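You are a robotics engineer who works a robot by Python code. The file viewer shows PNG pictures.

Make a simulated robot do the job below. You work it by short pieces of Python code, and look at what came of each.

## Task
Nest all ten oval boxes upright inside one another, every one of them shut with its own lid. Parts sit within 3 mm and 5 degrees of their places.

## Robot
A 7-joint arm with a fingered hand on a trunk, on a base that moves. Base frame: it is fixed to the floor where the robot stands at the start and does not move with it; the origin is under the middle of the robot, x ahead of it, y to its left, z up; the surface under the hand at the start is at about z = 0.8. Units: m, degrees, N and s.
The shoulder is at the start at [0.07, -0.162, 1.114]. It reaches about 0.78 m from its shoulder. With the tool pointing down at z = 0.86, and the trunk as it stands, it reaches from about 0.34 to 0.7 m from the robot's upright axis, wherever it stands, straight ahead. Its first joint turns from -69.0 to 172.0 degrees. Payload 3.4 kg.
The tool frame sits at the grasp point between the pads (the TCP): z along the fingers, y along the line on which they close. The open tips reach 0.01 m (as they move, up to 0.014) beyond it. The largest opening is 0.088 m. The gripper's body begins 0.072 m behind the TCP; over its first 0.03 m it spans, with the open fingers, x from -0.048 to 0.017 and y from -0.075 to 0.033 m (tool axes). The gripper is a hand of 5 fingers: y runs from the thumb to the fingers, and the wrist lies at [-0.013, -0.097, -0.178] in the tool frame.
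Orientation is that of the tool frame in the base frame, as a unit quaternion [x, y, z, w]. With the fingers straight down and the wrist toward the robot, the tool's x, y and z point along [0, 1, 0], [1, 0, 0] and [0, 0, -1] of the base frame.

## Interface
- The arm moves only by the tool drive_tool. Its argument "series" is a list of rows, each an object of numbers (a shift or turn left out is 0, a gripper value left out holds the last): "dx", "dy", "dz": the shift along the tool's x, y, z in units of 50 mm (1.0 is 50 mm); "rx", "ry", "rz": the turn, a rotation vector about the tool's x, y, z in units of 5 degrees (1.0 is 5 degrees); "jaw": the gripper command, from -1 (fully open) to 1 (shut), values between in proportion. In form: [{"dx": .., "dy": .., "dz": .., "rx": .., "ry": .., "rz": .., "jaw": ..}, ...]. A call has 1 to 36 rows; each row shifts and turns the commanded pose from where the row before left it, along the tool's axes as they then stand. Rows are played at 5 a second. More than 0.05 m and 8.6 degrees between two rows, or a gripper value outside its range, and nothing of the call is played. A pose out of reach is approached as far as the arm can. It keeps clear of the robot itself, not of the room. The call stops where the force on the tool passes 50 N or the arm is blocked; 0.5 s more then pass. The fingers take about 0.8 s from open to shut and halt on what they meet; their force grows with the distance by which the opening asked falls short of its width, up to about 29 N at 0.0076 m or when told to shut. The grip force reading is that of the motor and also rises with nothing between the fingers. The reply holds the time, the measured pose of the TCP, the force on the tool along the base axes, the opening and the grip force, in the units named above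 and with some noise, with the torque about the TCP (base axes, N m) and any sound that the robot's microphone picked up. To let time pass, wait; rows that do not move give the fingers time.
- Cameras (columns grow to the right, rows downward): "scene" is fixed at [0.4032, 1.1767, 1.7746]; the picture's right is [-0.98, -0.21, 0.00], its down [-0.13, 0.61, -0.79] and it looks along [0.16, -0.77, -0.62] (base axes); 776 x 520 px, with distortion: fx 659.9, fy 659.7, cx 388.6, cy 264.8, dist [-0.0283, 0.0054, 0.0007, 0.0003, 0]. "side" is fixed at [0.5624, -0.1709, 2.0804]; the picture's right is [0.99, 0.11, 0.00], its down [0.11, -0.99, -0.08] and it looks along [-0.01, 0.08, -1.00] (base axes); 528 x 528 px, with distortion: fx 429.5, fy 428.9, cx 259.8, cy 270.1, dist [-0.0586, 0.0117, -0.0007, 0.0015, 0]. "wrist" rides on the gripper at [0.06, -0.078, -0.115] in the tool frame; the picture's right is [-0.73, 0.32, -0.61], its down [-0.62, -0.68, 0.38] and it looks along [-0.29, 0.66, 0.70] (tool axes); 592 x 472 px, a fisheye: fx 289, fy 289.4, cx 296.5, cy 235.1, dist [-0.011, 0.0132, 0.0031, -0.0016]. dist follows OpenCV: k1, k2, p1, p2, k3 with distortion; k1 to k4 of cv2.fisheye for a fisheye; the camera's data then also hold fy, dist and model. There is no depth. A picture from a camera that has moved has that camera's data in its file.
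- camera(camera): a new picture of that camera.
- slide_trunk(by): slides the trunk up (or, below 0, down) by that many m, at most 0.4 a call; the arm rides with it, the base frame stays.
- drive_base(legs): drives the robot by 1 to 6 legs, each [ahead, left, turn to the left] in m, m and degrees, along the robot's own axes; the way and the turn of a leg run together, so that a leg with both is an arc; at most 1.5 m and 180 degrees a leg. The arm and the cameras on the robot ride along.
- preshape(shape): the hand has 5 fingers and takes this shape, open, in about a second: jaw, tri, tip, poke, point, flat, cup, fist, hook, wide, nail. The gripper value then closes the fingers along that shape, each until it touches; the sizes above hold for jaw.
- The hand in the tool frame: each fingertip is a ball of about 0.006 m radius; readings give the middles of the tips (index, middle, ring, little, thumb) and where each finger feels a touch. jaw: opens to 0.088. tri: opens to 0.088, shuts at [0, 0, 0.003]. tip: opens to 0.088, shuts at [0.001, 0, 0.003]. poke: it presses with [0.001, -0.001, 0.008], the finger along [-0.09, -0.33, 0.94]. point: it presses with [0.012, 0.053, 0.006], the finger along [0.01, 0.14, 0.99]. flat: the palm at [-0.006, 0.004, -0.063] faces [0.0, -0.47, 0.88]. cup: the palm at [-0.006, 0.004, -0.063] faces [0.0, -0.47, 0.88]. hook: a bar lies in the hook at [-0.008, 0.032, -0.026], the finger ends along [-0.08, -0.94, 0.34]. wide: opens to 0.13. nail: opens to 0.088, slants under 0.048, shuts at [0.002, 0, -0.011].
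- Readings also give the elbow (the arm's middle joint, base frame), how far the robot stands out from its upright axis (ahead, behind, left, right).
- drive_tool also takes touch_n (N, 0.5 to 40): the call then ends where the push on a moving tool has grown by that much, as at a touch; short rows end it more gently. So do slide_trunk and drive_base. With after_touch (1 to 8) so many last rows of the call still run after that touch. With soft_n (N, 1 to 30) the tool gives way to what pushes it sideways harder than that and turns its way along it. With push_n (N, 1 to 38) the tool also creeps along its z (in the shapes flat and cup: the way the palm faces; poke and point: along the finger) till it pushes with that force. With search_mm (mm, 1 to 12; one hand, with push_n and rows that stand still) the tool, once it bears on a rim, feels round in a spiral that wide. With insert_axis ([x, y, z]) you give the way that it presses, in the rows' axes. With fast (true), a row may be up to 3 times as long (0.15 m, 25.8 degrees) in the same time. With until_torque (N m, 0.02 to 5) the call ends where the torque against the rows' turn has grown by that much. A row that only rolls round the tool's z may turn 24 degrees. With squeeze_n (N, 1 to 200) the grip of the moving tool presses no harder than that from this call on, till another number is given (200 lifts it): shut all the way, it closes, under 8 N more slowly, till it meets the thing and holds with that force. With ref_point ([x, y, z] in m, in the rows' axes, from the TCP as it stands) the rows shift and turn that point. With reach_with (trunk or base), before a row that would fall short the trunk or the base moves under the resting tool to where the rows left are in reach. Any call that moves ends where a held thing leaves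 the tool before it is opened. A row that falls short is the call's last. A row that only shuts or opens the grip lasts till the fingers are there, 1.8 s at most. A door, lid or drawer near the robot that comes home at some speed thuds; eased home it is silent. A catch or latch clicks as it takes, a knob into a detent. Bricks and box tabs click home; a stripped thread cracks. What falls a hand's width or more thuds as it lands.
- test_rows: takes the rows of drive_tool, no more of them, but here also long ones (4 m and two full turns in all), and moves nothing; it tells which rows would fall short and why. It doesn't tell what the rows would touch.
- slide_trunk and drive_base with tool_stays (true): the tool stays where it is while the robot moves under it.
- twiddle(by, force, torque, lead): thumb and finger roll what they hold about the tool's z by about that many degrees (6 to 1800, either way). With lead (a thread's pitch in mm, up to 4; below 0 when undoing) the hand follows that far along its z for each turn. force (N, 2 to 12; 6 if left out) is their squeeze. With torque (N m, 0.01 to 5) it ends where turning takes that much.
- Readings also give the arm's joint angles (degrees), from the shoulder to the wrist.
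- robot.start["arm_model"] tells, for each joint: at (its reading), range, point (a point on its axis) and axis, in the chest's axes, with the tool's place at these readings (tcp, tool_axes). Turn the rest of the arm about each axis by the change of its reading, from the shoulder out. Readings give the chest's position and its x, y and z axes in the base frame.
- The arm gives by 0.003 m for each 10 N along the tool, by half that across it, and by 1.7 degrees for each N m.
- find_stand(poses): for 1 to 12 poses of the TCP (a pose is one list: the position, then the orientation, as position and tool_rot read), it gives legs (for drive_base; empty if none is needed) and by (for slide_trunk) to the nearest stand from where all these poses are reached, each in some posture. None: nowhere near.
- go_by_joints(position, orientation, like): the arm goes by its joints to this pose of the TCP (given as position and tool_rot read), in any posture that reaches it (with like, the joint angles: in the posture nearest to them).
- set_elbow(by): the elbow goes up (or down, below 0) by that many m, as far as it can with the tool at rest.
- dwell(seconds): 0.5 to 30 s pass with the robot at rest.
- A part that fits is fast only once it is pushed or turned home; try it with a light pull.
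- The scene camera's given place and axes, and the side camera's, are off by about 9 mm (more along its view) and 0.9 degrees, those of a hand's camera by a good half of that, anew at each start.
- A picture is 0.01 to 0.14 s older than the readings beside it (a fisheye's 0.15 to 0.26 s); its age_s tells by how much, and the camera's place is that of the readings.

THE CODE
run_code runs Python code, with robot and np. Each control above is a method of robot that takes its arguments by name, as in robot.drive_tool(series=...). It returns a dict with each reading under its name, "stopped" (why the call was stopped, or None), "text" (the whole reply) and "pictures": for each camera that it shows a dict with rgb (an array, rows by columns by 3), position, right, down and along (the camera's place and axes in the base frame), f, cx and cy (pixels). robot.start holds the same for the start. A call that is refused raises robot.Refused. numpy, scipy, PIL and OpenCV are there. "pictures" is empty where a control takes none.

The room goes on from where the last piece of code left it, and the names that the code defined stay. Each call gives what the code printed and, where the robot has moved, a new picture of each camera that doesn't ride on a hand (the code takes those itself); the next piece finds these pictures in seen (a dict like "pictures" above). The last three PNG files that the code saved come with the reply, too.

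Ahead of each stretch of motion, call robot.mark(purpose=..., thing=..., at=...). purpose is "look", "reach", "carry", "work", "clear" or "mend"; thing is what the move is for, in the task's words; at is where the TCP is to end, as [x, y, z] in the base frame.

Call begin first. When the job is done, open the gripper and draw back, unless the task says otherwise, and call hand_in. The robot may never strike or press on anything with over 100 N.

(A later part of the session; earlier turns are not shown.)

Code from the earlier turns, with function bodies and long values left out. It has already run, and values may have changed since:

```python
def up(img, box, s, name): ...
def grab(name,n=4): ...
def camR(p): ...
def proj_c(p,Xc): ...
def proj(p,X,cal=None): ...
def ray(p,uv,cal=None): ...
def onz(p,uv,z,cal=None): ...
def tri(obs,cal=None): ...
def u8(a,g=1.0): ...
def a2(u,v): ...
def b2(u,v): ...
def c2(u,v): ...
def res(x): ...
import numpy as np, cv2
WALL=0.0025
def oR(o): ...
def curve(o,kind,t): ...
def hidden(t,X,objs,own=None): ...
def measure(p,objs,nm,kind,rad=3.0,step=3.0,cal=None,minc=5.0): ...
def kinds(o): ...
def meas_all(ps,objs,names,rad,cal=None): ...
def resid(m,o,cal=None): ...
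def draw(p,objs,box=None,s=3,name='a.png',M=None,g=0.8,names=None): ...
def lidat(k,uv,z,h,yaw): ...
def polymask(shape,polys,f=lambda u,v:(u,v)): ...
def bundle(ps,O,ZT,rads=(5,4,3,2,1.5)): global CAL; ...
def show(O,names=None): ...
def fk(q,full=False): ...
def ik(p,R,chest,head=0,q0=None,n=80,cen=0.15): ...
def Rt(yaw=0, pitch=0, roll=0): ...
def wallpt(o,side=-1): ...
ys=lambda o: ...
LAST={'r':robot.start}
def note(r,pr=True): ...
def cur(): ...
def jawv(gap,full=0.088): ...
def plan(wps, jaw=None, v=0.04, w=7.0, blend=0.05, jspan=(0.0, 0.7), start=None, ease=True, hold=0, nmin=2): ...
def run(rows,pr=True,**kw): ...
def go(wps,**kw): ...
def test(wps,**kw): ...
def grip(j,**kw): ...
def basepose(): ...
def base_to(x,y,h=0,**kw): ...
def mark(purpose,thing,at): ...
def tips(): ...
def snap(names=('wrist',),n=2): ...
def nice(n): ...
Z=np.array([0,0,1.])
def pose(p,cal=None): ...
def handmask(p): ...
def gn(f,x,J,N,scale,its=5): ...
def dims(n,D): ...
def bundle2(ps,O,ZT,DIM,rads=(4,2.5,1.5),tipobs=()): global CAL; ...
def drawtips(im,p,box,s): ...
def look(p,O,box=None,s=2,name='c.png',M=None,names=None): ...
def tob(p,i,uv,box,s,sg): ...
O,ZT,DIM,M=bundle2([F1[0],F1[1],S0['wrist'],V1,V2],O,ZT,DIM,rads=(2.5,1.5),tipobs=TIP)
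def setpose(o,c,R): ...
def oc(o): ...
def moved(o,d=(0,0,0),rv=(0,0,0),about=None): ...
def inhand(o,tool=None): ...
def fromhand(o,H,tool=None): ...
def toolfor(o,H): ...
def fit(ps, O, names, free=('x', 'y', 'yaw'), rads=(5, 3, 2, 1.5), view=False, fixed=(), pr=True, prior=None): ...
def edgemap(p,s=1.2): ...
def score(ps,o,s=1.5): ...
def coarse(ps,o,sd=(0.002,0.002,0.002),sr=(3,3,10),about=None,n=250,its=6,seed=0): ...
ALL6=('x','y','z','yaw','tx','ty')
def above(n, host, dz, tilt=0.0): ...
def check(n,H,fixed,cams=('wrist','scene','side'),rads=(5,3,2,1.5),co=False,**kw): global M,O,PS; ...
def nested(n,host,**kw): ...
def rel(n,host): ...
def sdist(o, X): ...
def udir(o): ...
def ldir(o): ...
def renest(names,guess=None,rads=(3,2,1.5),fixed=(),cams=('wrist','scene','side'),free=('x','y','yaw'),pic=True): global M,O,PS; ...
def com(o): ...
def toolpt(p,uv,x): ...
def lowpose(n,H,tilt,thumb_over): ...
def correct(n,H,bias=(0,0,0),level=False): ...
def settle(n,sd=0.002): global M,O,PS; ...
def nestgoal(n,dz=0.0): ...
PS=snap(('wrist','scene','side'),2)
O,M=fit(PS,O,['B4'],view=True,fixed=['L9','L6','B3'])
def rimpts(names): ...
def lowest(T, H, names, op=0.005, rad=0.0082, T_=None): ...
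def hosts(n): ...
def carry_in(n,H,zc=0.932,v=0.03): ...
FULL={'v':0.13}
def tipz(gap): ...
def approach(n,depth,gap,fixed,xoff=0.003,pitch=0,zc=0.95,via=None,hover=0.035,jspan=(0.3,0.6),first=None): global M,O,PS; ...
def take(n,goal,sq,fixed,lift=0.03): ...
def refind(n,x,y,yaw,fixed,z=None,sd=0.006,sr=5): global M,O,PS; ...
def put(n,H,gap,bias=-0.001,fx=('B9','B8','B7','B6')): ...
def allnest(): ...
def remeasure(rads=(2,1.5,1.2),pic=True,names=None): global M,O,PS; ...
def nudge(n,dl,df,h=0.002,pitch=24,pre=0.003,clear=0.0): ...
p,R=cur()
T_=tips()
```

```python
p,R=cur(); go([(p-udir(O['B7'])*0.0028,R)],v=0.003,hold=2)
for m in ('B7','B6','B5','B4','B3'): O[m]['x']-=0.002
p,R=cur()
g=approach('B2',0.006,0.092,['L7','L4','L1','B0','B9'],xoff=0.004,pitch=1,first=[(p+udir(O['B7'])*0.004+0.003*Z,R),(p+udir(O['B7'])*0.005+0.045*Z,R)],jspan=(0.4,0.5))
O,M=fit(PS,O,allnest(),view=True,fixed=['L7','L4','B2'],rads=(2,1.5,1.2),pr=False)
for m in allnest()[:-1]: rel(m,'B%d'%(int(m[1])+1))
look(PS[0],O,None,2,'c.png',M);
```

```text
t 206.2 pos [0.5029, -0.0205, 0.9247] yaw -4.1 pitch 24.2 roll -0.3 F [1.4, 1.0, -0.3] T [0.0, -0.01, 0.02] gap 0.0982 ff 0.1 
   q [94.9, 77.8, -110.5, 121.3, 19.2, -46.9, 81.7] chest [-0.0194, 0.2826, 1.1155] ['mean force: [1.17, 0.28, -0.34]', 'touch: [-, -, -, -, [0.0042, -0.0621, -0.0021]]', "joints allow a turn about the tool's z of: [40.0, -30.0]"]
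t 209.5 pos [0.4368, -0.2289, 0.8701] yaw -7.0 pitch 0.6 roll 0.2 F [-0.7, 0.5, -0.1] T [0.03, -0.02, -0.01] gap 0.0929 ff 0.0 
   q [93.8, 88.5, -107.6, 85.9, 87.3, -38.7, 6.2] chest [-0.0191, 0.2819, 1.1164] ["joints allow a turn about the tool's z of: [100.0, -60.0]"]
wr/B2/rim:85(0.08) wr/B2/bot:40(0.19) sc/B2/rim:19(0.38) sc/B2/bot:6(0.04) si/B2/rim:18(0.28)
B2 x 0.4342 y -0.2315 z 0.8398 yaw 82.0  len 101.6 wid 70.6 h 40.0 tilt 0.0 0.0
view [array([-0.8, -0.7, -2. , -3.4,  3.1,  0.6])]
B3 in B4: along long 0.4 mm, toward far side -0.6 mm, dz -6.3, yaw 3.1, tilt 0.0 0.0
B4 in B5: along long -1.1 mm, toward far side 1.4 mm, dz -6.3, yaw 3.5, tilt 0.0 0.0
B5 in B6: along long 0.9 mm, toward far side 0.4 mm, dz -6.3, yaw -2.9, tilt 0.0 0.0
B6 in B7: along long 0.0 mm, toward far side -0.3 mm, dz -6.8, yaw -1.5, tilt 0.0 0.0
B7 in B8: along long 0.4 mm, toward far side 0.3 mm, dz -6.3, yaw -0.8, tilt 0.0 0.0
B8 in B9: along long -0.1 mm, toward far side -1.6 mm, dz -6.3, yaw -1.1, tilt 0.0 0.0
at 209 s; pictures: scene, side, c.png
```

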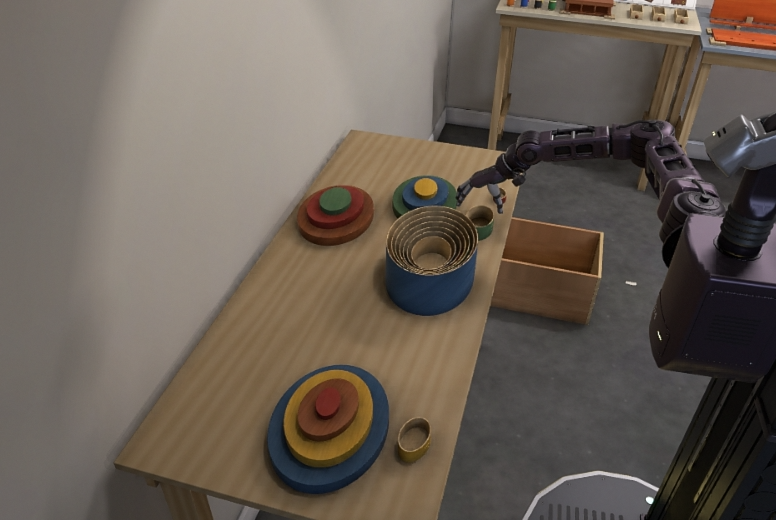

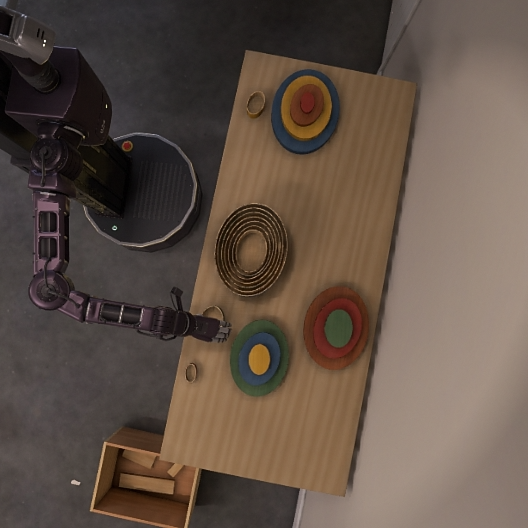

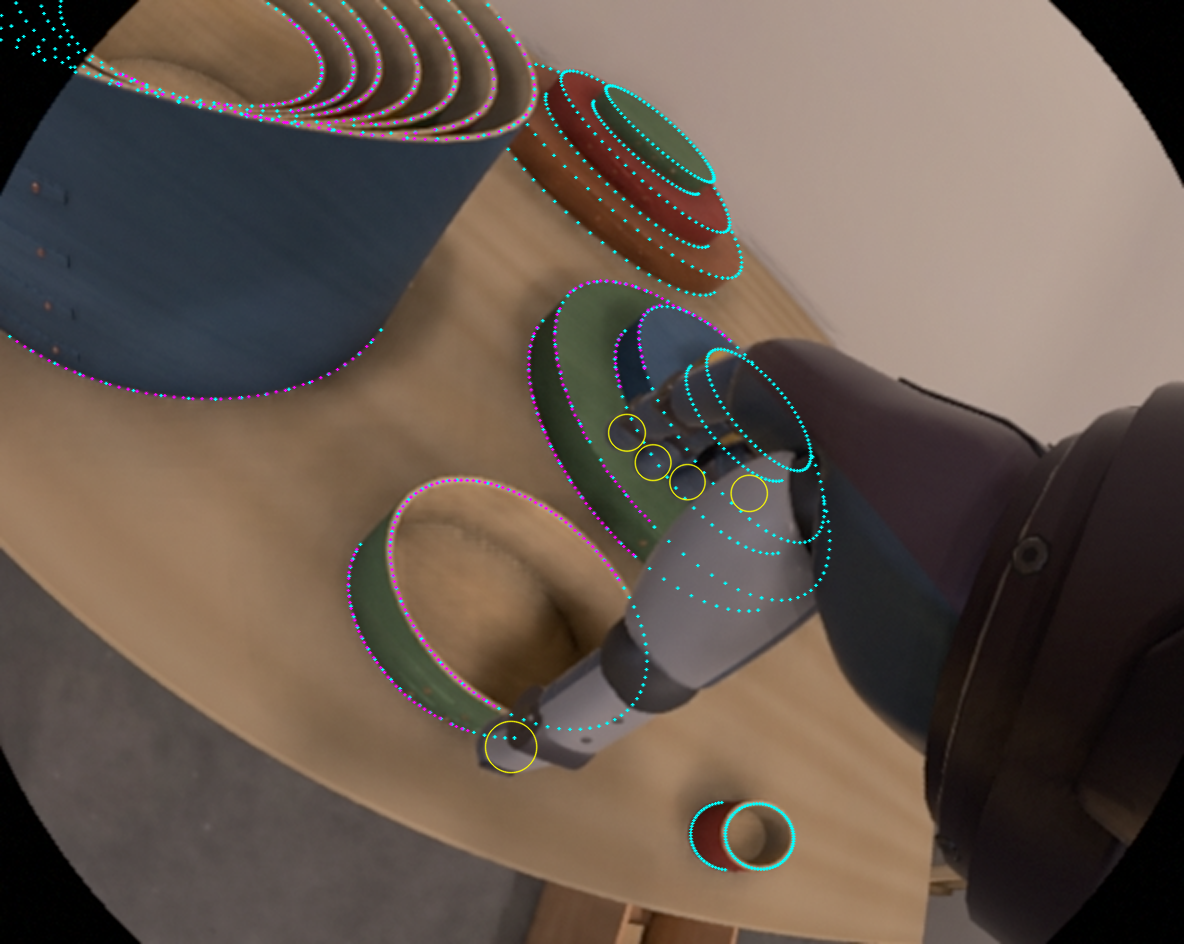

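```python
H2=take('B2',g,7,['L7','L4','B0','B9'])
if LAST['r']['finger_force']>3 and abs(O['B2']['z']-0.87)<0.008:
    carry_in('B2',H2)
    H2=check('B2',H2,['B9','B8','B7','B6'],co=True,sr=(2,2,2),sd=(.001,.001,.001)); rel('B2','B3'); print(H2[0],LAST['r']['fingertips'])
    look(PS[0],O,None,2,'c.png',M,names=['B2']+hosts('B2'))
```

```text
t 210.6 pos [0.4344, -0.226, 0.8377] yaw -8.0 pitch 1.3 roll -0.1 F [0.3, 0.0, -0.3] T [0.0, -0.02, -0.01] gap 0.0929 ff 0.1 
   q [89.3, 87.3, -110.0, 85.5, 84.8, -31.4, 10.2] chest [-0.0192, 0.2819, 1.1164] ["joints allow a turn about the tool's z of: [0.0, 0.0]"]
t 212.6 pos [0.4344, -0.2262, 0.8372] yaw -8.0 pitch 1.2 roll 0.0 F [-0.1, 0.5, 0.5] T [-0.01, 0.0, -0.03] gap 0.0672 ff 7.4 
   q [89.2, 87.3, -110.1, 85.4, 84.9, -31.2, 10.2] chest [-0.0192, 0.2819, 1.1164] ['mean force: [-0.31, -0.04, 0.0]', 'touch: [[0.0052, 0.0334, 0.0043], [-0.0088, 0.0351, 0.0026], [-0.0213, 0.0327, 0.0011], -, [0.0001, -0.0366, 0.0031]]', "joints allow a turn about the tool's z of: [0.0, 0.0]"]
[[0.0055, 0.0373, 0.0038], [-0.0087, 0.0387, 0.003], [-0.0226, 0.037, 0.0], [-0.0359, 0.0489, -0.0174], [0.0009, -0.0404, 0.0034]]
t 213.8 pos [0.4348, -0.2263, 0.8674] yaw -8.0 pitch 1.2 roll 0.0 F [0.0, 0.4, -0.2] T [0.0, 0.0, -0.01] gap 0.0657 ff 6.6 
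   q [91.9, 89.2, -106.4, 87.7, 84.3, -37.6, 9.8] chest [-0.0192, 0.2819, 1.1164] ['touch: [[0.0057, 0.0334, 0.0043], [-0.0098, 0.0347, 0.0026], [-0.0226, 0.0332, -0.0001], -, [-0.001, -0.0362, 0.0026]]', "joints allow a turn about the tool's z of: [70.0, -70.0]"]
[[0.0055, 0.0373, 0.0038], [-0.0087, 0.0387, 0.003], [-0.0226, 0.037, 0.0], [-0.0359, 0.0489, -0.0174], [0.0, -0.0394, 0.0013]]
wr/B2/rim:55(0.10) wr/B2/bot:20(0.59) sc/B2/rim:14(0.75) sc/B2/bot:3(0.66) si/B2/rim:16(0.56)
B2 x 0.4289 y -0.2286 z 0.8781 yaw 86.2  len 101.6 wid 70.6 h 40.0 tilt 1.5 4.0
view [array([-1.6, -1. , -1. , -1.3,  2.8, -0.7])]
[-0.0030921  -0.00527332 -0.01079308]
at 214 s; pictures: scene, side, c.png
```

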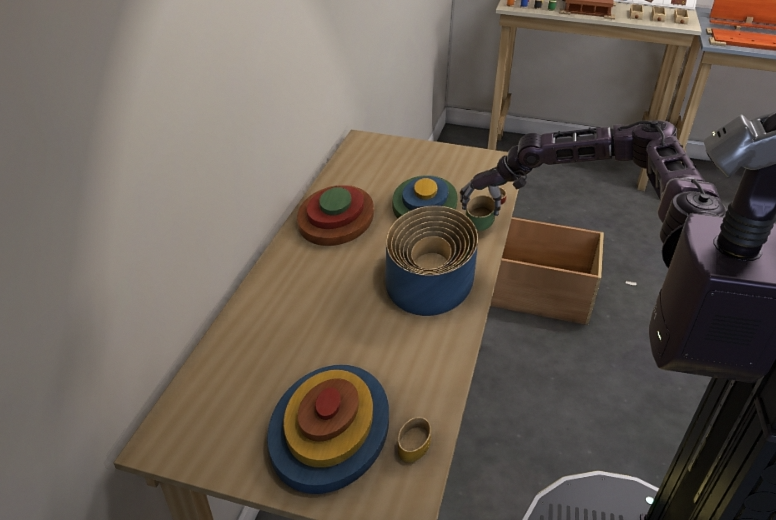

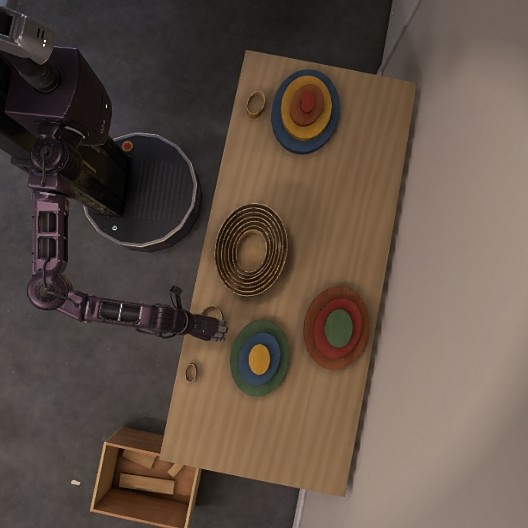

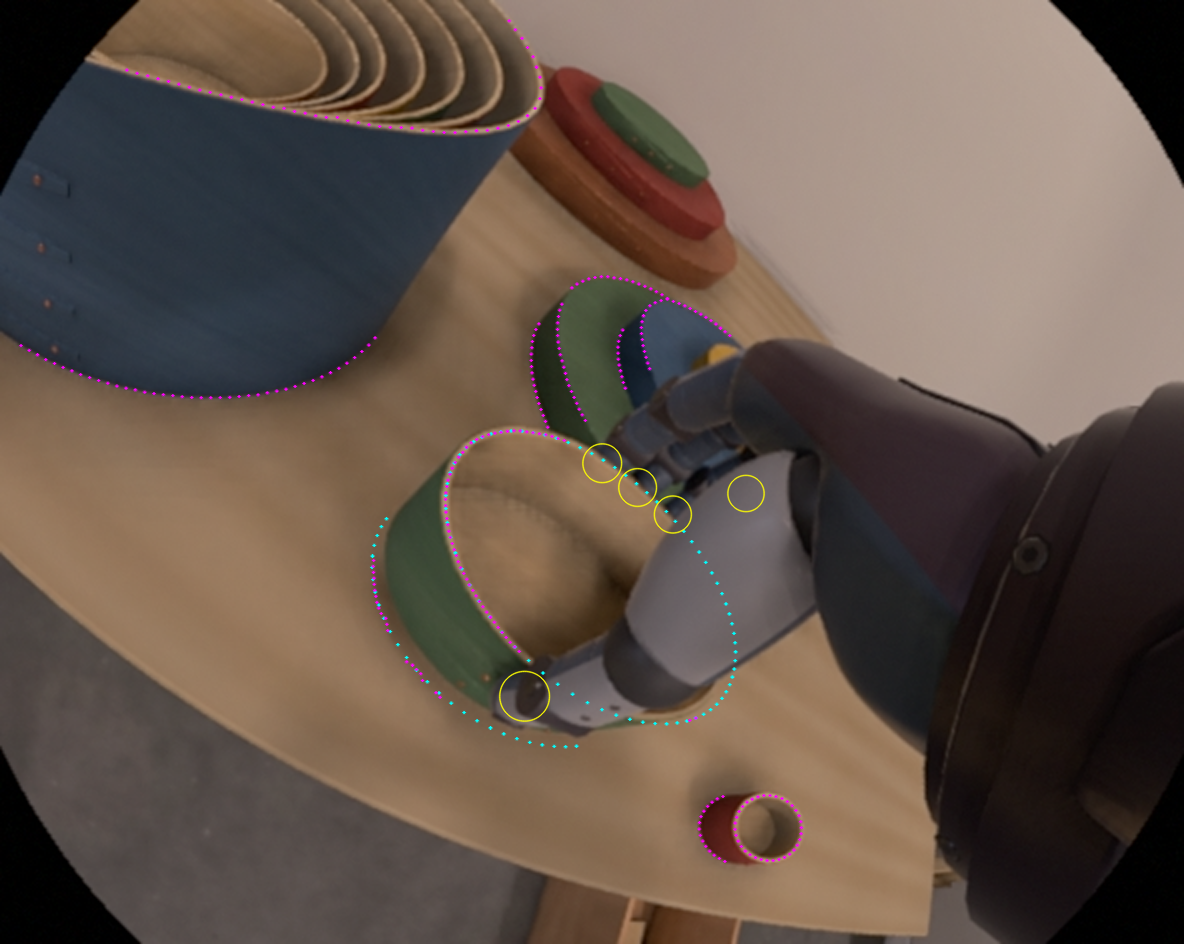

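```python
def quality(M,n,O): return sum(float((np.abs(resid(m,O[n])/m[3][:,5])<0.4).sum())*(1.5 if m[0]['name']=='wrist' else 1) for m in M if m[1]==n)
def check(n,H,fixed,cams=('wrist','scene','side'),rads=(5,3,2,1.5),co=False,new=True,**kw):
    global O,PS,M
    if new:
        PS=snap(cams,2)
        for p in PS:
            if p['name']=='wrist': handmask(p)
    g=fromhand(O[n],H); res=[]
    for g0 in [g]+([coarse(PS,g,about=cur()[0],**kw)] if co else []):
        Q,Mq=fit(PS,dict(O,**{n:g0}),[n],ALL6,view=True,fixed=fixed,rads=rads,pr=False); res.append((quality(Mq,n,Q),Q))
    Q=max(res,key=lambda a:a[0])[1]
    O,M=fit(PS,Q,[n],ALL6,view=True,fixed=fixed,rads=(1.5,)); return inhand(O[n])
H2=inhand(dict(O['B2'],x=0.4342,y=-0.2315,z=0.8695,yaw=np.radians(82.5),tx=0.,ty=0.))
H2=check('B2',H2,['L7','L4','B0','B9'],new=False); print(H2[0])
if abs(O['B2']['z']-0.87)<0.004:
    carry_in('B2',H2)
    H2=check('B2',H2,['B9','B8','B7','B6'],co=True,sr=(2,2,2),sd=(.001,.001,.001)); rel('B2','B3'); print(H2[0],LAST['r']['fingertips'])
look(PS[0],O,None,2,'c.png',M,names=['B2']+hosts('B2'));
```

```text
wr/B2/rim:54(0.09) wr/B2/bot:39(0.10) sc/B2/rim:25(0.17) sc/B2/bot:6(0.07) si/B2/rim:21(0.49)
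B2 x 0.4333 y -0.2305 z 0.8713 yaw 81.9  len 101.6 wid 70.6 h 40.0 tilt -0.7 0.6
view [array([-1.5, -1. , -1. , -1.3,  2.7, -0.8])]
[-0.0043238  -0.00078353 -0.00396745]
t 217.2 pos [0.5287, -0.0081, 0.9178] yaw -3.4 pitch 1.6 roll 0.9 F [-0.1, 1.2, 0.2] T [0.04, 0.01, -0.01] gap 0.0647 ff 7.4 
   q [92.8, 66.0, -98.4, 103.2, 61.1, -55.9, 50.9] chest [-0.0184, 0.2812, 1.1187] ['touch: [[0.0044, 0.0344, 0.0026], [-0.0079, 0.0348, 0.0027], [-0.022, 0.0338, -0.0006], -, [0.0003, -0.0363, 0.0023]]', "joints allow a turn about the tool's z of: [90.0, -90.0]"]
wr/B2/rim:57(0.09) wr/B2/bot:39(0.06) sc/B2/rim:26(0.38) sc/B2/bot:14(0.41) si/B2/rim:25(0.44)
B2 x 0.5289 y -0.0128 z 0.9239 yaw 85.6  len 101.6 wid 70.6 h 40.0 tilt 0.6 0.1
view [array([ 1.7, -0.8, -1.1, -0.2,  1.5, -3.5])]
B2 in B3: along long -0.1 mm, toward far side 2.0 mm, dz 48.8, yaw -1.2, tilt 0.6 0.1
[-0.00463709  0.00064025 -0.00616028] [[0.0043, 0.0381, 0.0027], [-0.0087, 0.0387, 0.003], [-0.0226, 0.037, 0.0], [-0.0359, 0.0489, -0.0174], [0.0, -0.0394, 0.0013]]
at 217 s; pictures: scene, side, c.png
```

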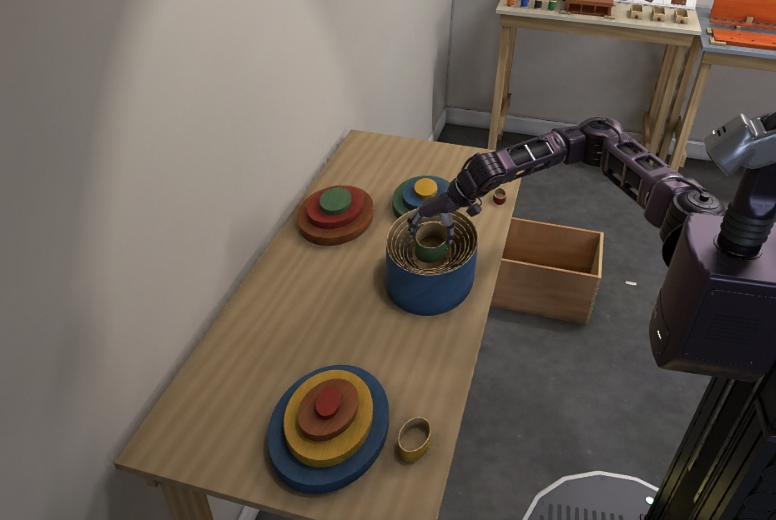

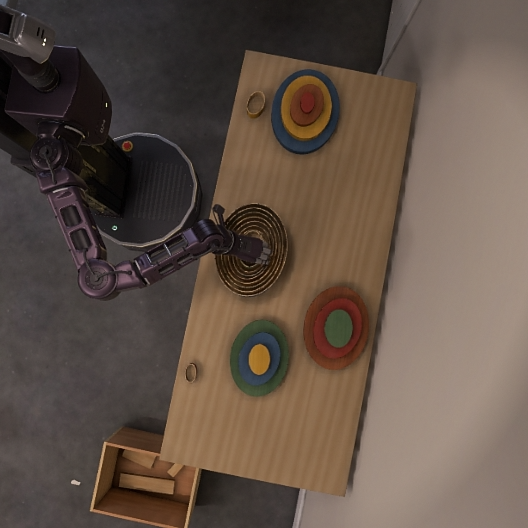

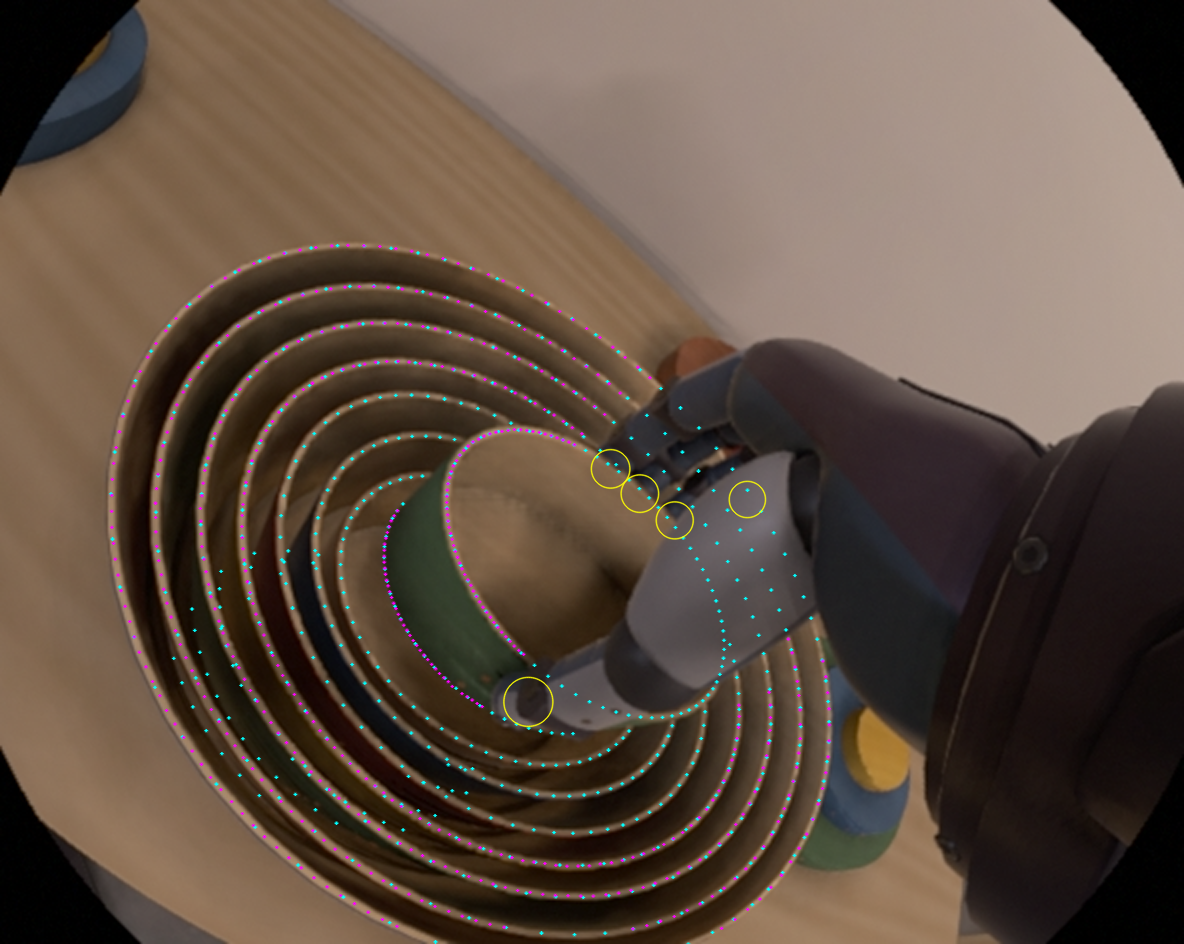

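```python
G=moved(nestgoal('B2'),udir(O['B3'])*-0.0015); T=lowest(G,H2,hosts('B2'),op=0.005); print('drop',T['z']-G['z'])
pT,RT=toolfor(T,H2); r=go([(pT,RT)],v=0.009,hold=2,squeeze_n=2); print(r['fingertips'])
O['B2']['use']=('rim',)
H2=check('B2',H2,['B9','B8','B7','B6','B5'],rads=(2.5,2,1.5)); print(H2[0],'com off',(com(O['B2'])-oc(nestgoal('B2')))*1000)
mark('clear',nice('B2'),pT)
r=grip(jawv(0.076,0.13)); settle('B2')
```

```text
drop 0.028488986700139995
t 218.6 pos [0.5239, -0.0091, 0.8928] yaw -2.4 pitch 1.8 roll 0.0 F [0.2, -0.7, -0.8] T [-0.03, 0.02, 0.0] gap 0.0667 ff 2.4 
   q [90.6, 65.9, -101.2, 103.4, 57.2, -52.3, 52.9] chest [-0.0183, 0.2824, 1.12] ['mean force: [0.33, -0.28, -0.06]', 'touch: [[0.0039, 0.0336, 0.0028], [-0.0084, 0.0347, 0.0028], [-0.0224, 0.0334, 0.0002], -, [-0.0001, -0.0359, 0.0002]]', "joints allow a turn about the tool's z of: [100.0, -90.0]"]
[[0.0043, 0.0381, 0.0027], [-0.0087, 0.0387, 0.003], [-0.0226, 0.037, 0.0], [-0.0359, 0.0489, -0.0174], [0.0, -0.0415, 0.0031]]
wr/B2/rim:56(0.07) sc/B2/rim:26(0.19) si/B2/rim:24(0.22)
B2 x 0.5246 y -0.0137 z 0.8953 yaw 87.7  len 101.6 wid 70.6 h 40.0 tilt 0.9 -0.7
view [array([-0.5, -1.7, -0.5,  2.2, -1.3, -2.4])]
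[-0.00455112  0.00098337 -0.00251675] com off [-1.9618471  -0.66630842 -1.04701215]
t 219.9 pos [0.524, -0.0091, 0.8931] yaw -2.4 pitch 1.8 roll 0.0 F [0.3, -0.3, 0.6] T [0.0, 0.0, 0.02] gap 0.0754 ff 0.2 
   q [90.6, 65.9, -101.2, 103.4, 57.2, -52.3, 52.9] chest [-0.0184, 0.2824, 1.12] ['mean force: [0.06, -0.09, -0.06]', "joints allow a turn about the tool's z of: [100.0, -90.0]"]
wr/B2:75(0.18) wr/B3:70(0.05) wr/B4:94(0.08) wr/B5:109(0.07) wr/B6:115(0.11) wr/B7:115(0.11) wr/B8:103(0.08) wr/B9:94(0.13) sc/B2:24(0.41) sc/B3:20(0.22) sc/B4:32(0.16) sc/B5:27(0.20) sc/B6:40(0.15) sc/B7:34(0.13) sc/B8:45(0.18) sc/B9:70(0.17) si/B2:21(0.25) si/B3:28(0.16) si/B4:34(0.12) si/B5:45(0.17) si/B6:56(0.13) si/B7:64(0.07) si/B8:69(0.15) si/B9:77(0.13)
B2 in B3: along long -1.3 mm, toward far side -2.3 mm, dz -6.3, yaw -0.3, tilt 0.0 0.0
B3 in B4: along long 0.5 mm, toward far side -0.6 mm, dz -6.3, yaw 3.5, tilt 0.0 0.0
B4 in B5: along long -1.2 mm, toward far side 1.7 mm, dz -6.3, yaw 3.6, tilt 0.0 0.0
B5 in B6: along long 0.9 mm, toward far side 0.5 mm, dz -6.3, yaw -2.5, tilt 0.0 0.0
B6 in B7: along long 0.1 mm, toward far side -0.6 mm, dz -6.8, yaw -2.1, tilt 0.0 0.0
B7 in B8: along long 0.5 mm, toward far side 0.7 mm, dz -6.3, yaw -0.7, tilt 0.0 0.0
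B8 in B9: along long -0.2 mm, toward far side -1.6 mm, dz -6.3, yaw -0.4, tilt 0.0 0.0
B9 x 0.5270 y -0.0130 z 0.9135 yaw 85.7  len 262.2 wid 199.8 h 113.7 tilt 0.0 0.0
at 220 s; pictures: scene, side, c.png
```

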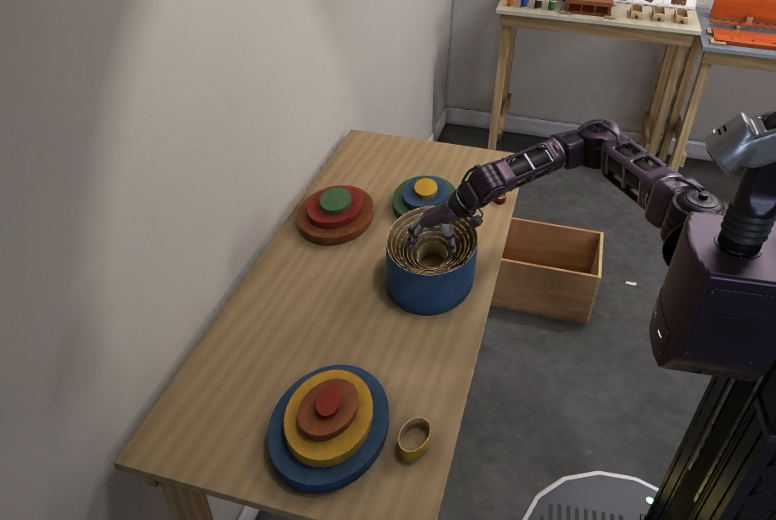

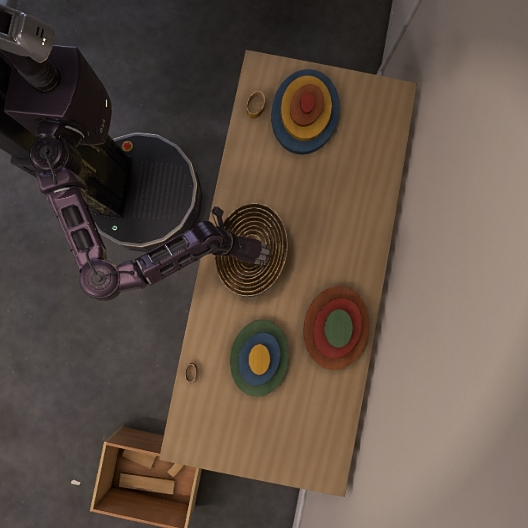

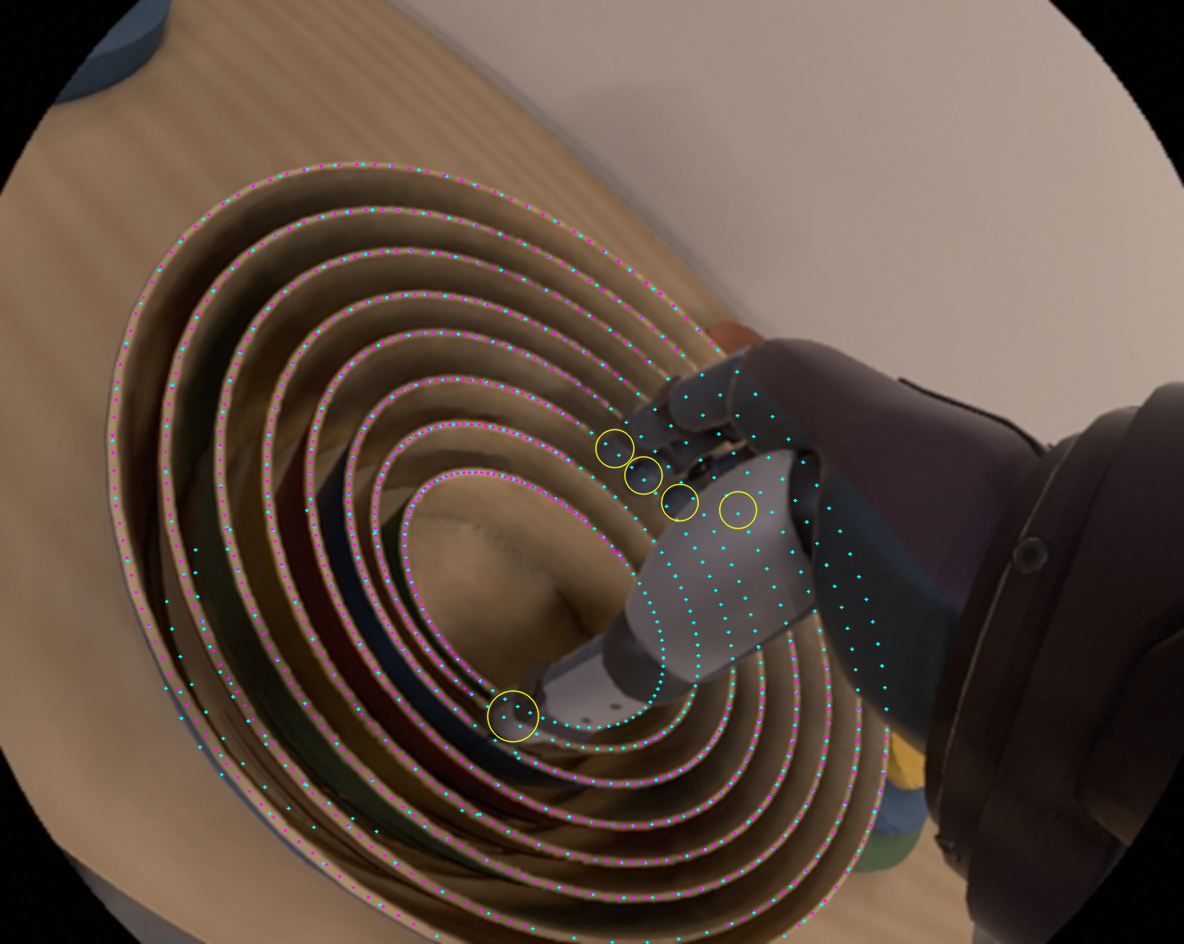

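```python
def travel(n,stand,zc=0.955,gap=None,yaw=None):
    # rises into the pose that the drive then carries over the part
    p,R=cur(); bp,_=basepose(); o=O[n]; Rg=Rt(ys(o) if yaw is None else yaw,1)
    pre=np.r_[oc(o)[:2]+bp-np.array(stand),zc]
    mark('reach',nice(n),oc(o))
    wp=[(np.r_[p[:2],zc-0.005],R),(pre,Rg)]
    t=robot.test_rows(series=plan(wp))['text']
    if not t.startswith('every row is in reach'): print(t); return False
    go(wp,v=[0.025,0.042],blend=0.03,**({} if gap is None else dict(jaw=jawv(gap,FULL['v']),jspan=(0.45,0.6))))
    base_to(*stand); return True
def descend(n,depth,fixed,xoff=0.005,pitch=1,hover=0.035):
    global O,PS,M
    o=O[n]; f=lambda o:(oc(o)+ldir(o)*xoff-(depth-tipz(2*o['b']))*Z,Rt(ys(o),pitch))
    tgt,Rg=f(o); go([(tgt+hover*Z,Rg)],v=0.028,hold=1)
    PS=snap(('wrist','scene','side'),2); handmask(PS[0]); O,M=fit(PS,O,[n],view=True,fixed=fixed); return f(O[n])
def take(n,goal,sq,fixed,lift=0.03):
    go([goal],v=0.016)
    r=run([{'jaw':1.0},{'dx':0.},{'dx':0.}],squeeze_n=sq); H=inhand(O[n])
    p,R=cur(); mark('carry',nice(n),p+lift*Z)
    r=go([(p+lift*Z,R)],v=0.014,hold=1); print(r['fingertips'])
    H2_=check(n,H,fixed,co=True,sr=(3,3,4)); print('in hand',H2_[0],'change',(H2_[0]-H[0])*1000); look(PS[0],O,None,2,'c.png',M,names=[n]); return H2_
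if travel('B1',(-0.03,0.47)):
    g=descend('B1',0.0055,['L9','L6','L3'],xoff=0.006)
    H1=take('B1',g,5,['L9','L6','L3'])
```

```text
t 222.8 pos [0.4972, 0.2636, 0.9537] yaw -14.7 pitch 0.9 roll -0.3 F [0.4, -0.1, -0.4] T [0.02, -0.03, 0.0] gap 0.0749 ff 0.1 
   q [118.7, 16.8, -122.5, 108.6, 70.4, -69.3, 110.5] chest [-0.0186, 0.2819, 1.1144] ["joints allow a turn about the tool's z of: [70.0, -60.0]"]
t 224.7 pos [0.4863, 0.4526, 0.953] yaw -14.7 pitch 0.8 roll 0.1 F [-0.1, -0.8, 0.5] T [0.01, 0.0, 0.03] gap 0.0749 ff 0.0 
   q [118.6, 16.9, -122.4, 108.6, 70.5, -69.2, 110.4] chest [-0.0313, 0.4725, 1.1151] 
t 226.2 pos [0.4865, 0.4575, 0.8623] yaw -14.7 pitch 0.8 roll 0.1 F [-0.2, -0.6, 0.0] T [0.0, -0.01, -0.03] gap 0.0749 ff 0.0 
   q [107.1, 13.3, -127.2, 105.8, 58.2, -67.2, 119.2] chest [-0.0305, 0.472, 1.1146] ["joints allow a turn about the tool's z of: [70.0, -60.0]"]
wr/B1/rim:64(0.09) wr/B1/bot:30(0.09) sc/B1/rim:33(0.16) sc/B1/bot:13(0.27) si/B1/rim:14(0.19) si/B1/bot:4(0.15)
B1 x 0.4860 y 0.4513 z 0.8293 yaw 74.6  len 78.7 wid 52.2 h 29.5 tilt 0.0 0.0
view [array([-0.2, -0.4, -0.1,  0.4, -1.7, -1.9])]
t 227.5 pos [0.4872, 0.4566, 0.8314] yaw -15.5 pitch 2.3 roll 0.2 F [-3.5, 1.8, 10.9] T [-0.06, -0.53, 0.03] gap 0.0758 ff 0.0 
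   q [100.4, 13.2, -126.7, 103.7, 51.3, -69.7, 121.9] chest [-0.0332, 0.4732, 1.1183] ['touch: [[0.008, 0.0494, 0.0077], -, -, -, -]', "joints allow a turn about the tool's z of: [70.0, -70.0]"]
t 229.4 pos [0.4909, 0.4555, 0.8321] yaw -15.7 pitch 2.7 roll 0.1 F [1.4, -0.2, 11.1] T [-0.05, -0.55, 0.0] gap 0.0537 ff 4.9 
   q [100.5, 13.2, -126.8, 103.6, 51.1, -69.8, 122.0] chest [-0.0312, 0.4728, 1.1164] ['mean force: [-0.05, 0.38, 10.98]', 'touch: [[0.0091, 0.0474, 0.0083], [-0.0087, 0.027, 0.0031], -, -, [-0.0001, -0.0251, 0.0028]]', "joints allow a turn about the tool's z of: [70.0, -70.0]"]
t 230.8 pos [0.4901, 0.4558, 0.8567] yaw -15.5 pitch 1.2 roll -0.1 F [0.4, 0.7, 0.3] T [-0.01, -0.02, -0.06] gap 0.0504 ff 5.1 
   q [103.6, 14.5, -124.5, 105.1, 55.6, -70.5, 118.6] chest [-0.0301, 0.4721, 1.1158] ['touch: [-, [-0.0094, 0.027, 0.0045], [-0.0221, 0.0241, 0.0041], -, [0.0003, -0.025, 0.0028]]', "joints allow a turn about the tool's z of: [70.0, -60.0]"]
[[0.0054, 0.0319, 0.0045], [-0.0087, 0.0318, 0.0042], [-0.023, 0.0273, 0.0001], [-0.0358, 0.0293, -0.0094], [-0.0013, -0.0294, 0.0034]]
wr/B1/rim:31(0.13) wr/B1/bot:30(0.06) sc/B1/rim:28(0.39) sc/B1/bot:14(0.08) si/B1/rim:11(0.32) si/B1/bot:3(0.05)
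B1 x 0.4892 y 0.4499 z 0.8539 yaw 74.6  len 78.7 wid 52.2 h 29.5 tilt 2.8 1.2
view [array([-0.7, -0.4,  1. ,  1.3, -0.1, -1.1])]
in hand [-0.00592918  0.00069527  0.00278219] change [-0.52854229  4.38572586  0.14980993]
at 231 s; pictures: scene, side, c.png
```

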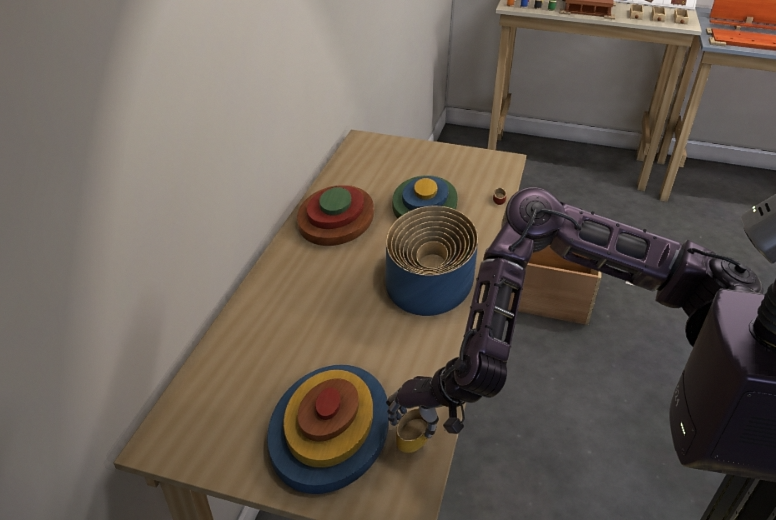

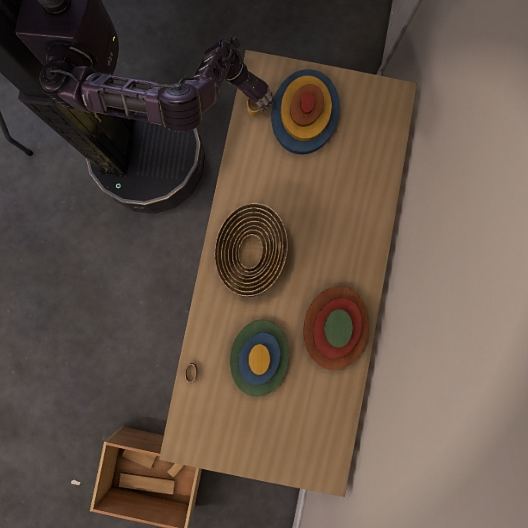

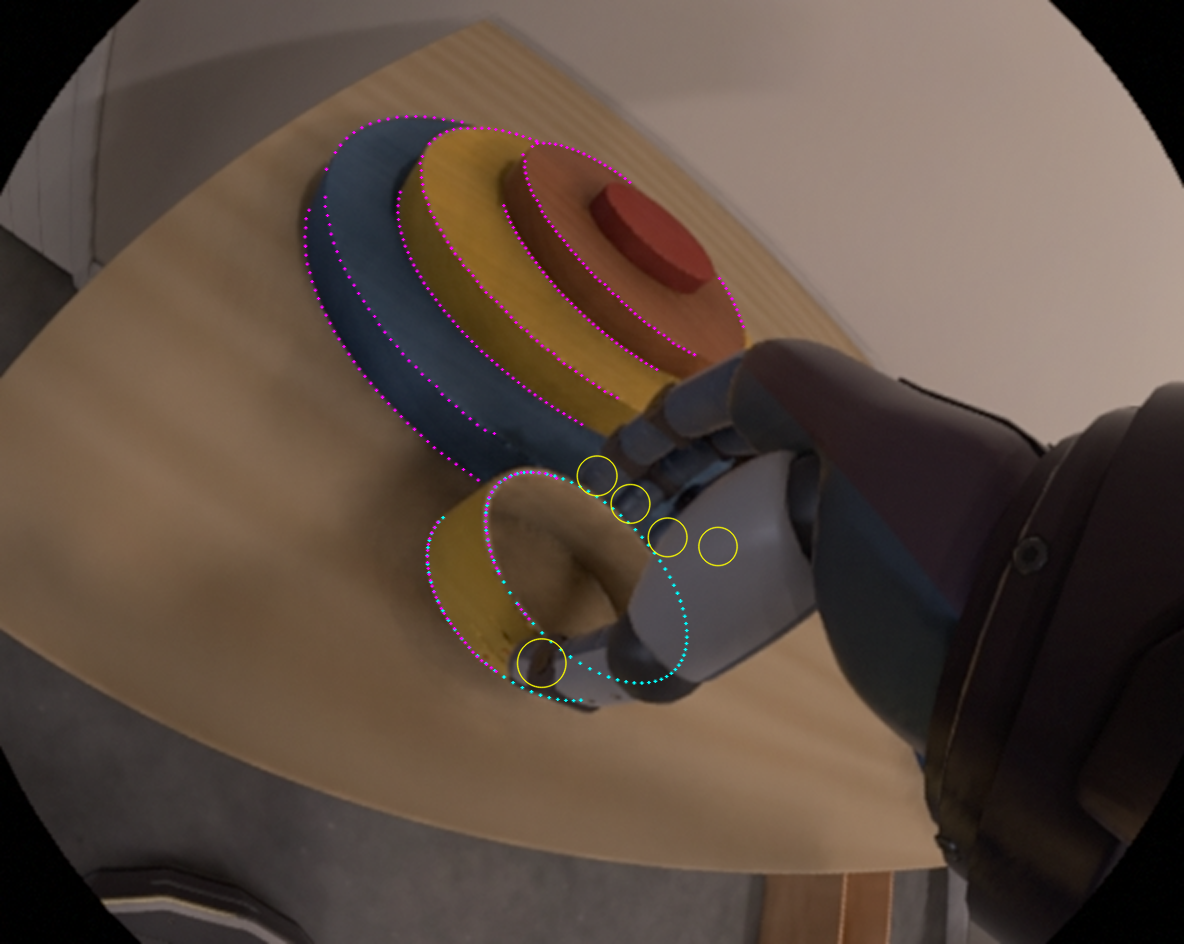

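```python
o=O['B1']; T=dict(o,x=o['x']-0.011,z=ZT+o['h']+0.0005,tx=0.,ty=0.); pT,RT=toolfor(T,H1)
mark('mend',nice('B1'),pT-0.005*Z)
p,R=cur(); go([(np.r_[pT[:2],p[2]-0.008],RT),(pT,RT)],v=0.008,blend=0.005,squeeze_n=2)
r=grip(jawv(0.062,0.13))
refind('B1',T['x'],T['y'],np.degrees(T['yaw']),['L9','L6','L3'],sd=0.002,sr=3)
O,M=fit(PS,O,['L9','L6','L3','L0'],view=False)
T_=tips(); print('to L9',(sdist(O['L9'],T_)[0]-0.008)*1000)
o=O['B1']; H1=take('B1',(oc(o)+ldir(o)*0.006-(0.005-0.003)*Z,Rt(ys(o),1)),4,['L9','L6','L3'])
```

```text
t 232.1 pos [0.4793, 0.4564, 0.8329] yaw -15.6 pitch 3.0 roll -2.4 F [-0.7, -0.6, -0.8] T [0.01, 0.0, 0.01] gap 0.0496 ff 2.0 
   q [100.5, 12.1, -126.3, 105.6, 51.9, -73.8, 122.3] chest [-0.0301, 0.4722, 1.1158] ['touch: [-, [-0.0088, 0.026, 0.0038], -, -, [-0.0005, -0.0254, 0.0028]]', "joints allow a turn about the tool's z of: [70.0, -70.0]"]
t 233.2 pos [0.4794, 0.4561, 0.8333] yaw -15.6 pitch 3.0 roll -2.4 F [0.3, 0.1, 0.0] T [-0.03, -0.01, -0.01] gap 0.062 ff 0.1 
   q [100.5, 12.1, -126.3, 105.6, 51.9, -73.8, 122.3] chest [-0.0302, 0.4721, 1.1158] ['mean force: [-0.19, -0.01, -0.2]', "joints allow a turn about the tool's z of: [70.0, -70.0]"]
wr/B1/rim:48(0.25) wr/B1/bot:27(0.13) sc/B1/rim:22(0.23) sc/B1/bot:14(0.20) si/B1/rim:13(0.09) si/B1/bot:4(0.12)
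B1 x 0.4768 y 0.4497 z 0.8293 yaw 74.1  len 78.7 wid 52.2 h 29.5 tilt 0.0 0.0
view [array([-0.9, -1.2,  1. ,  0.2, -1.2, -0. ])]
wr/L9/top:57(0.44) wr/L9/bot:47(0.05) wr/L6/top:67(0.21) wr/L6/bot:50(0.24) wr/L3/top:79(0.21) wr/L3/bot:37(0.77) wr/L0/top:49(0.19) sc/L9/top:112(0.08) sc/L9/bot:46(0.16) sc/L6/top:79(0.11) sc/L3/top:52(0.07) sc/L0/top:21(0.47) si/L9/top:45(0.15) si/L6/top:33(0.18) si/L3/top:19(0.18) si/L0/top:9(0.24)
L9 x 0.6410 y 0.4488 z 0.8249 yaw 85.1  len 270.3 wid 207.9 h 25.1 tilt 0.0 0.0
L6 x 0.6416 y 0.4484 z 0.8459 yaw 90.0  len 201.5 wid 152.5 h 21.0 tilt 0.0 0.0
L3 x 0.6415 y 0.4485 z 0.8628 yaw 75.7  len 132.7 wid 97.2 h 16.9 tilt 0.0 0.0
L0 x 0.6395 y 0.4491 z 0.8755 yaw 94.0  len 63.9 wid 41.8 h 12.7 tilt 0.0 0.0
to L9 [11.28422842 16.61463089 20.3619027  25.37966082 87.1069943 ]
t 233.9 pos [0.4749, 0.4557, 0.8265] yaw -16.1 pitch 1.2 roll -0.2 F [0.5, -0.4, -0.3] T [0.0, 0.0, 0.02] gap 0.062 ff 0.1 
   q [100.8, 13.5, -126.5, 106.1, 52.1, -71.0, 123.2] chest [-0.0309, 0.4723, 1.1113] ["joints allow a turn about the tool's z of: [80.0, -70.0]"]
t 235.2 pos [0.4748, 0.4556, 0.8265] yaw -16.3 pitch 1.2 roll -0.2 F [-0.6, 0.2, 0.8] T [-0.01, 0.01, -0.02] gap 0.0484 ff 4.1 
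   q [100.7, 13.6, -126.5, 106.1, 52.1, -71.0, 123.2] chest [-0.0309, 0.4724, 1.1113] ['mean force: [0.04, -0.16, 0.24]', 'touch: [[0.0041, 0.0247, 0.0031], [-0.0089, 0.0247, 0.0028], [-0.0222, 0.0229, -0.0006], -, [0.0004, -0.0265, 0.0032]]', "joints allow a turn about the tool's z of: [80.0, -70.0]"]
t 236.4 pos [0.4776, 0.455, 0.8557] yaw -16.3 pitch 1.2 roll -0.2 F [-0.1, 0.3, -1.0] T [0.01, -0.02, -0.02] gap 0.048 ff 4.2 
   q [104.1, 14.9, -124.3, 108.0, 55.6, -72.3, 120.9] chest [-0.0309, 0.4724, 1.1113] ['touch: [[0.0033, 0.0257, 0.0029], [-0.0086, 0.0255, 0.0035], [-0.0224, 0.0225, 0.0], -, [-0.0006, -0.0269, 0.0031]]', "joints allow a turn about the tool's z of: [80.0, -70.0]"]
[[0.0051, 0.029, 0.0029], [-0.0095, 0.0304, 0.0035], [-0.0232, 0.0272, 0.0007], [-0.036, 0.0266, -0.0101], [0.001, -0.0311, 0.0028]]
wr/B1/rim:35(0.15) wr/B1/bot:27(0.07) sc/B1/rim:27(0.18) sc/B1/bot:14(0.06) si/B1/rim:11(0.08) si/B1/bot:5(0.15)
B1 x 0.4759 y 0.4502 z 0.8585 yaw 73.4  len 78.7 wid 52.2 h 29.5 tilt 0.3 -0.5
view [array([ 0.2, -1. ,  0.3, -1. , -1.9,  0.3])]
in hand [-0.00505653 -0.00024978 -0.0027717 ] change [ 0.06464452 -3.92080659 -0.07418782]
at 236 s; pictures: scene, side, c.png
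```

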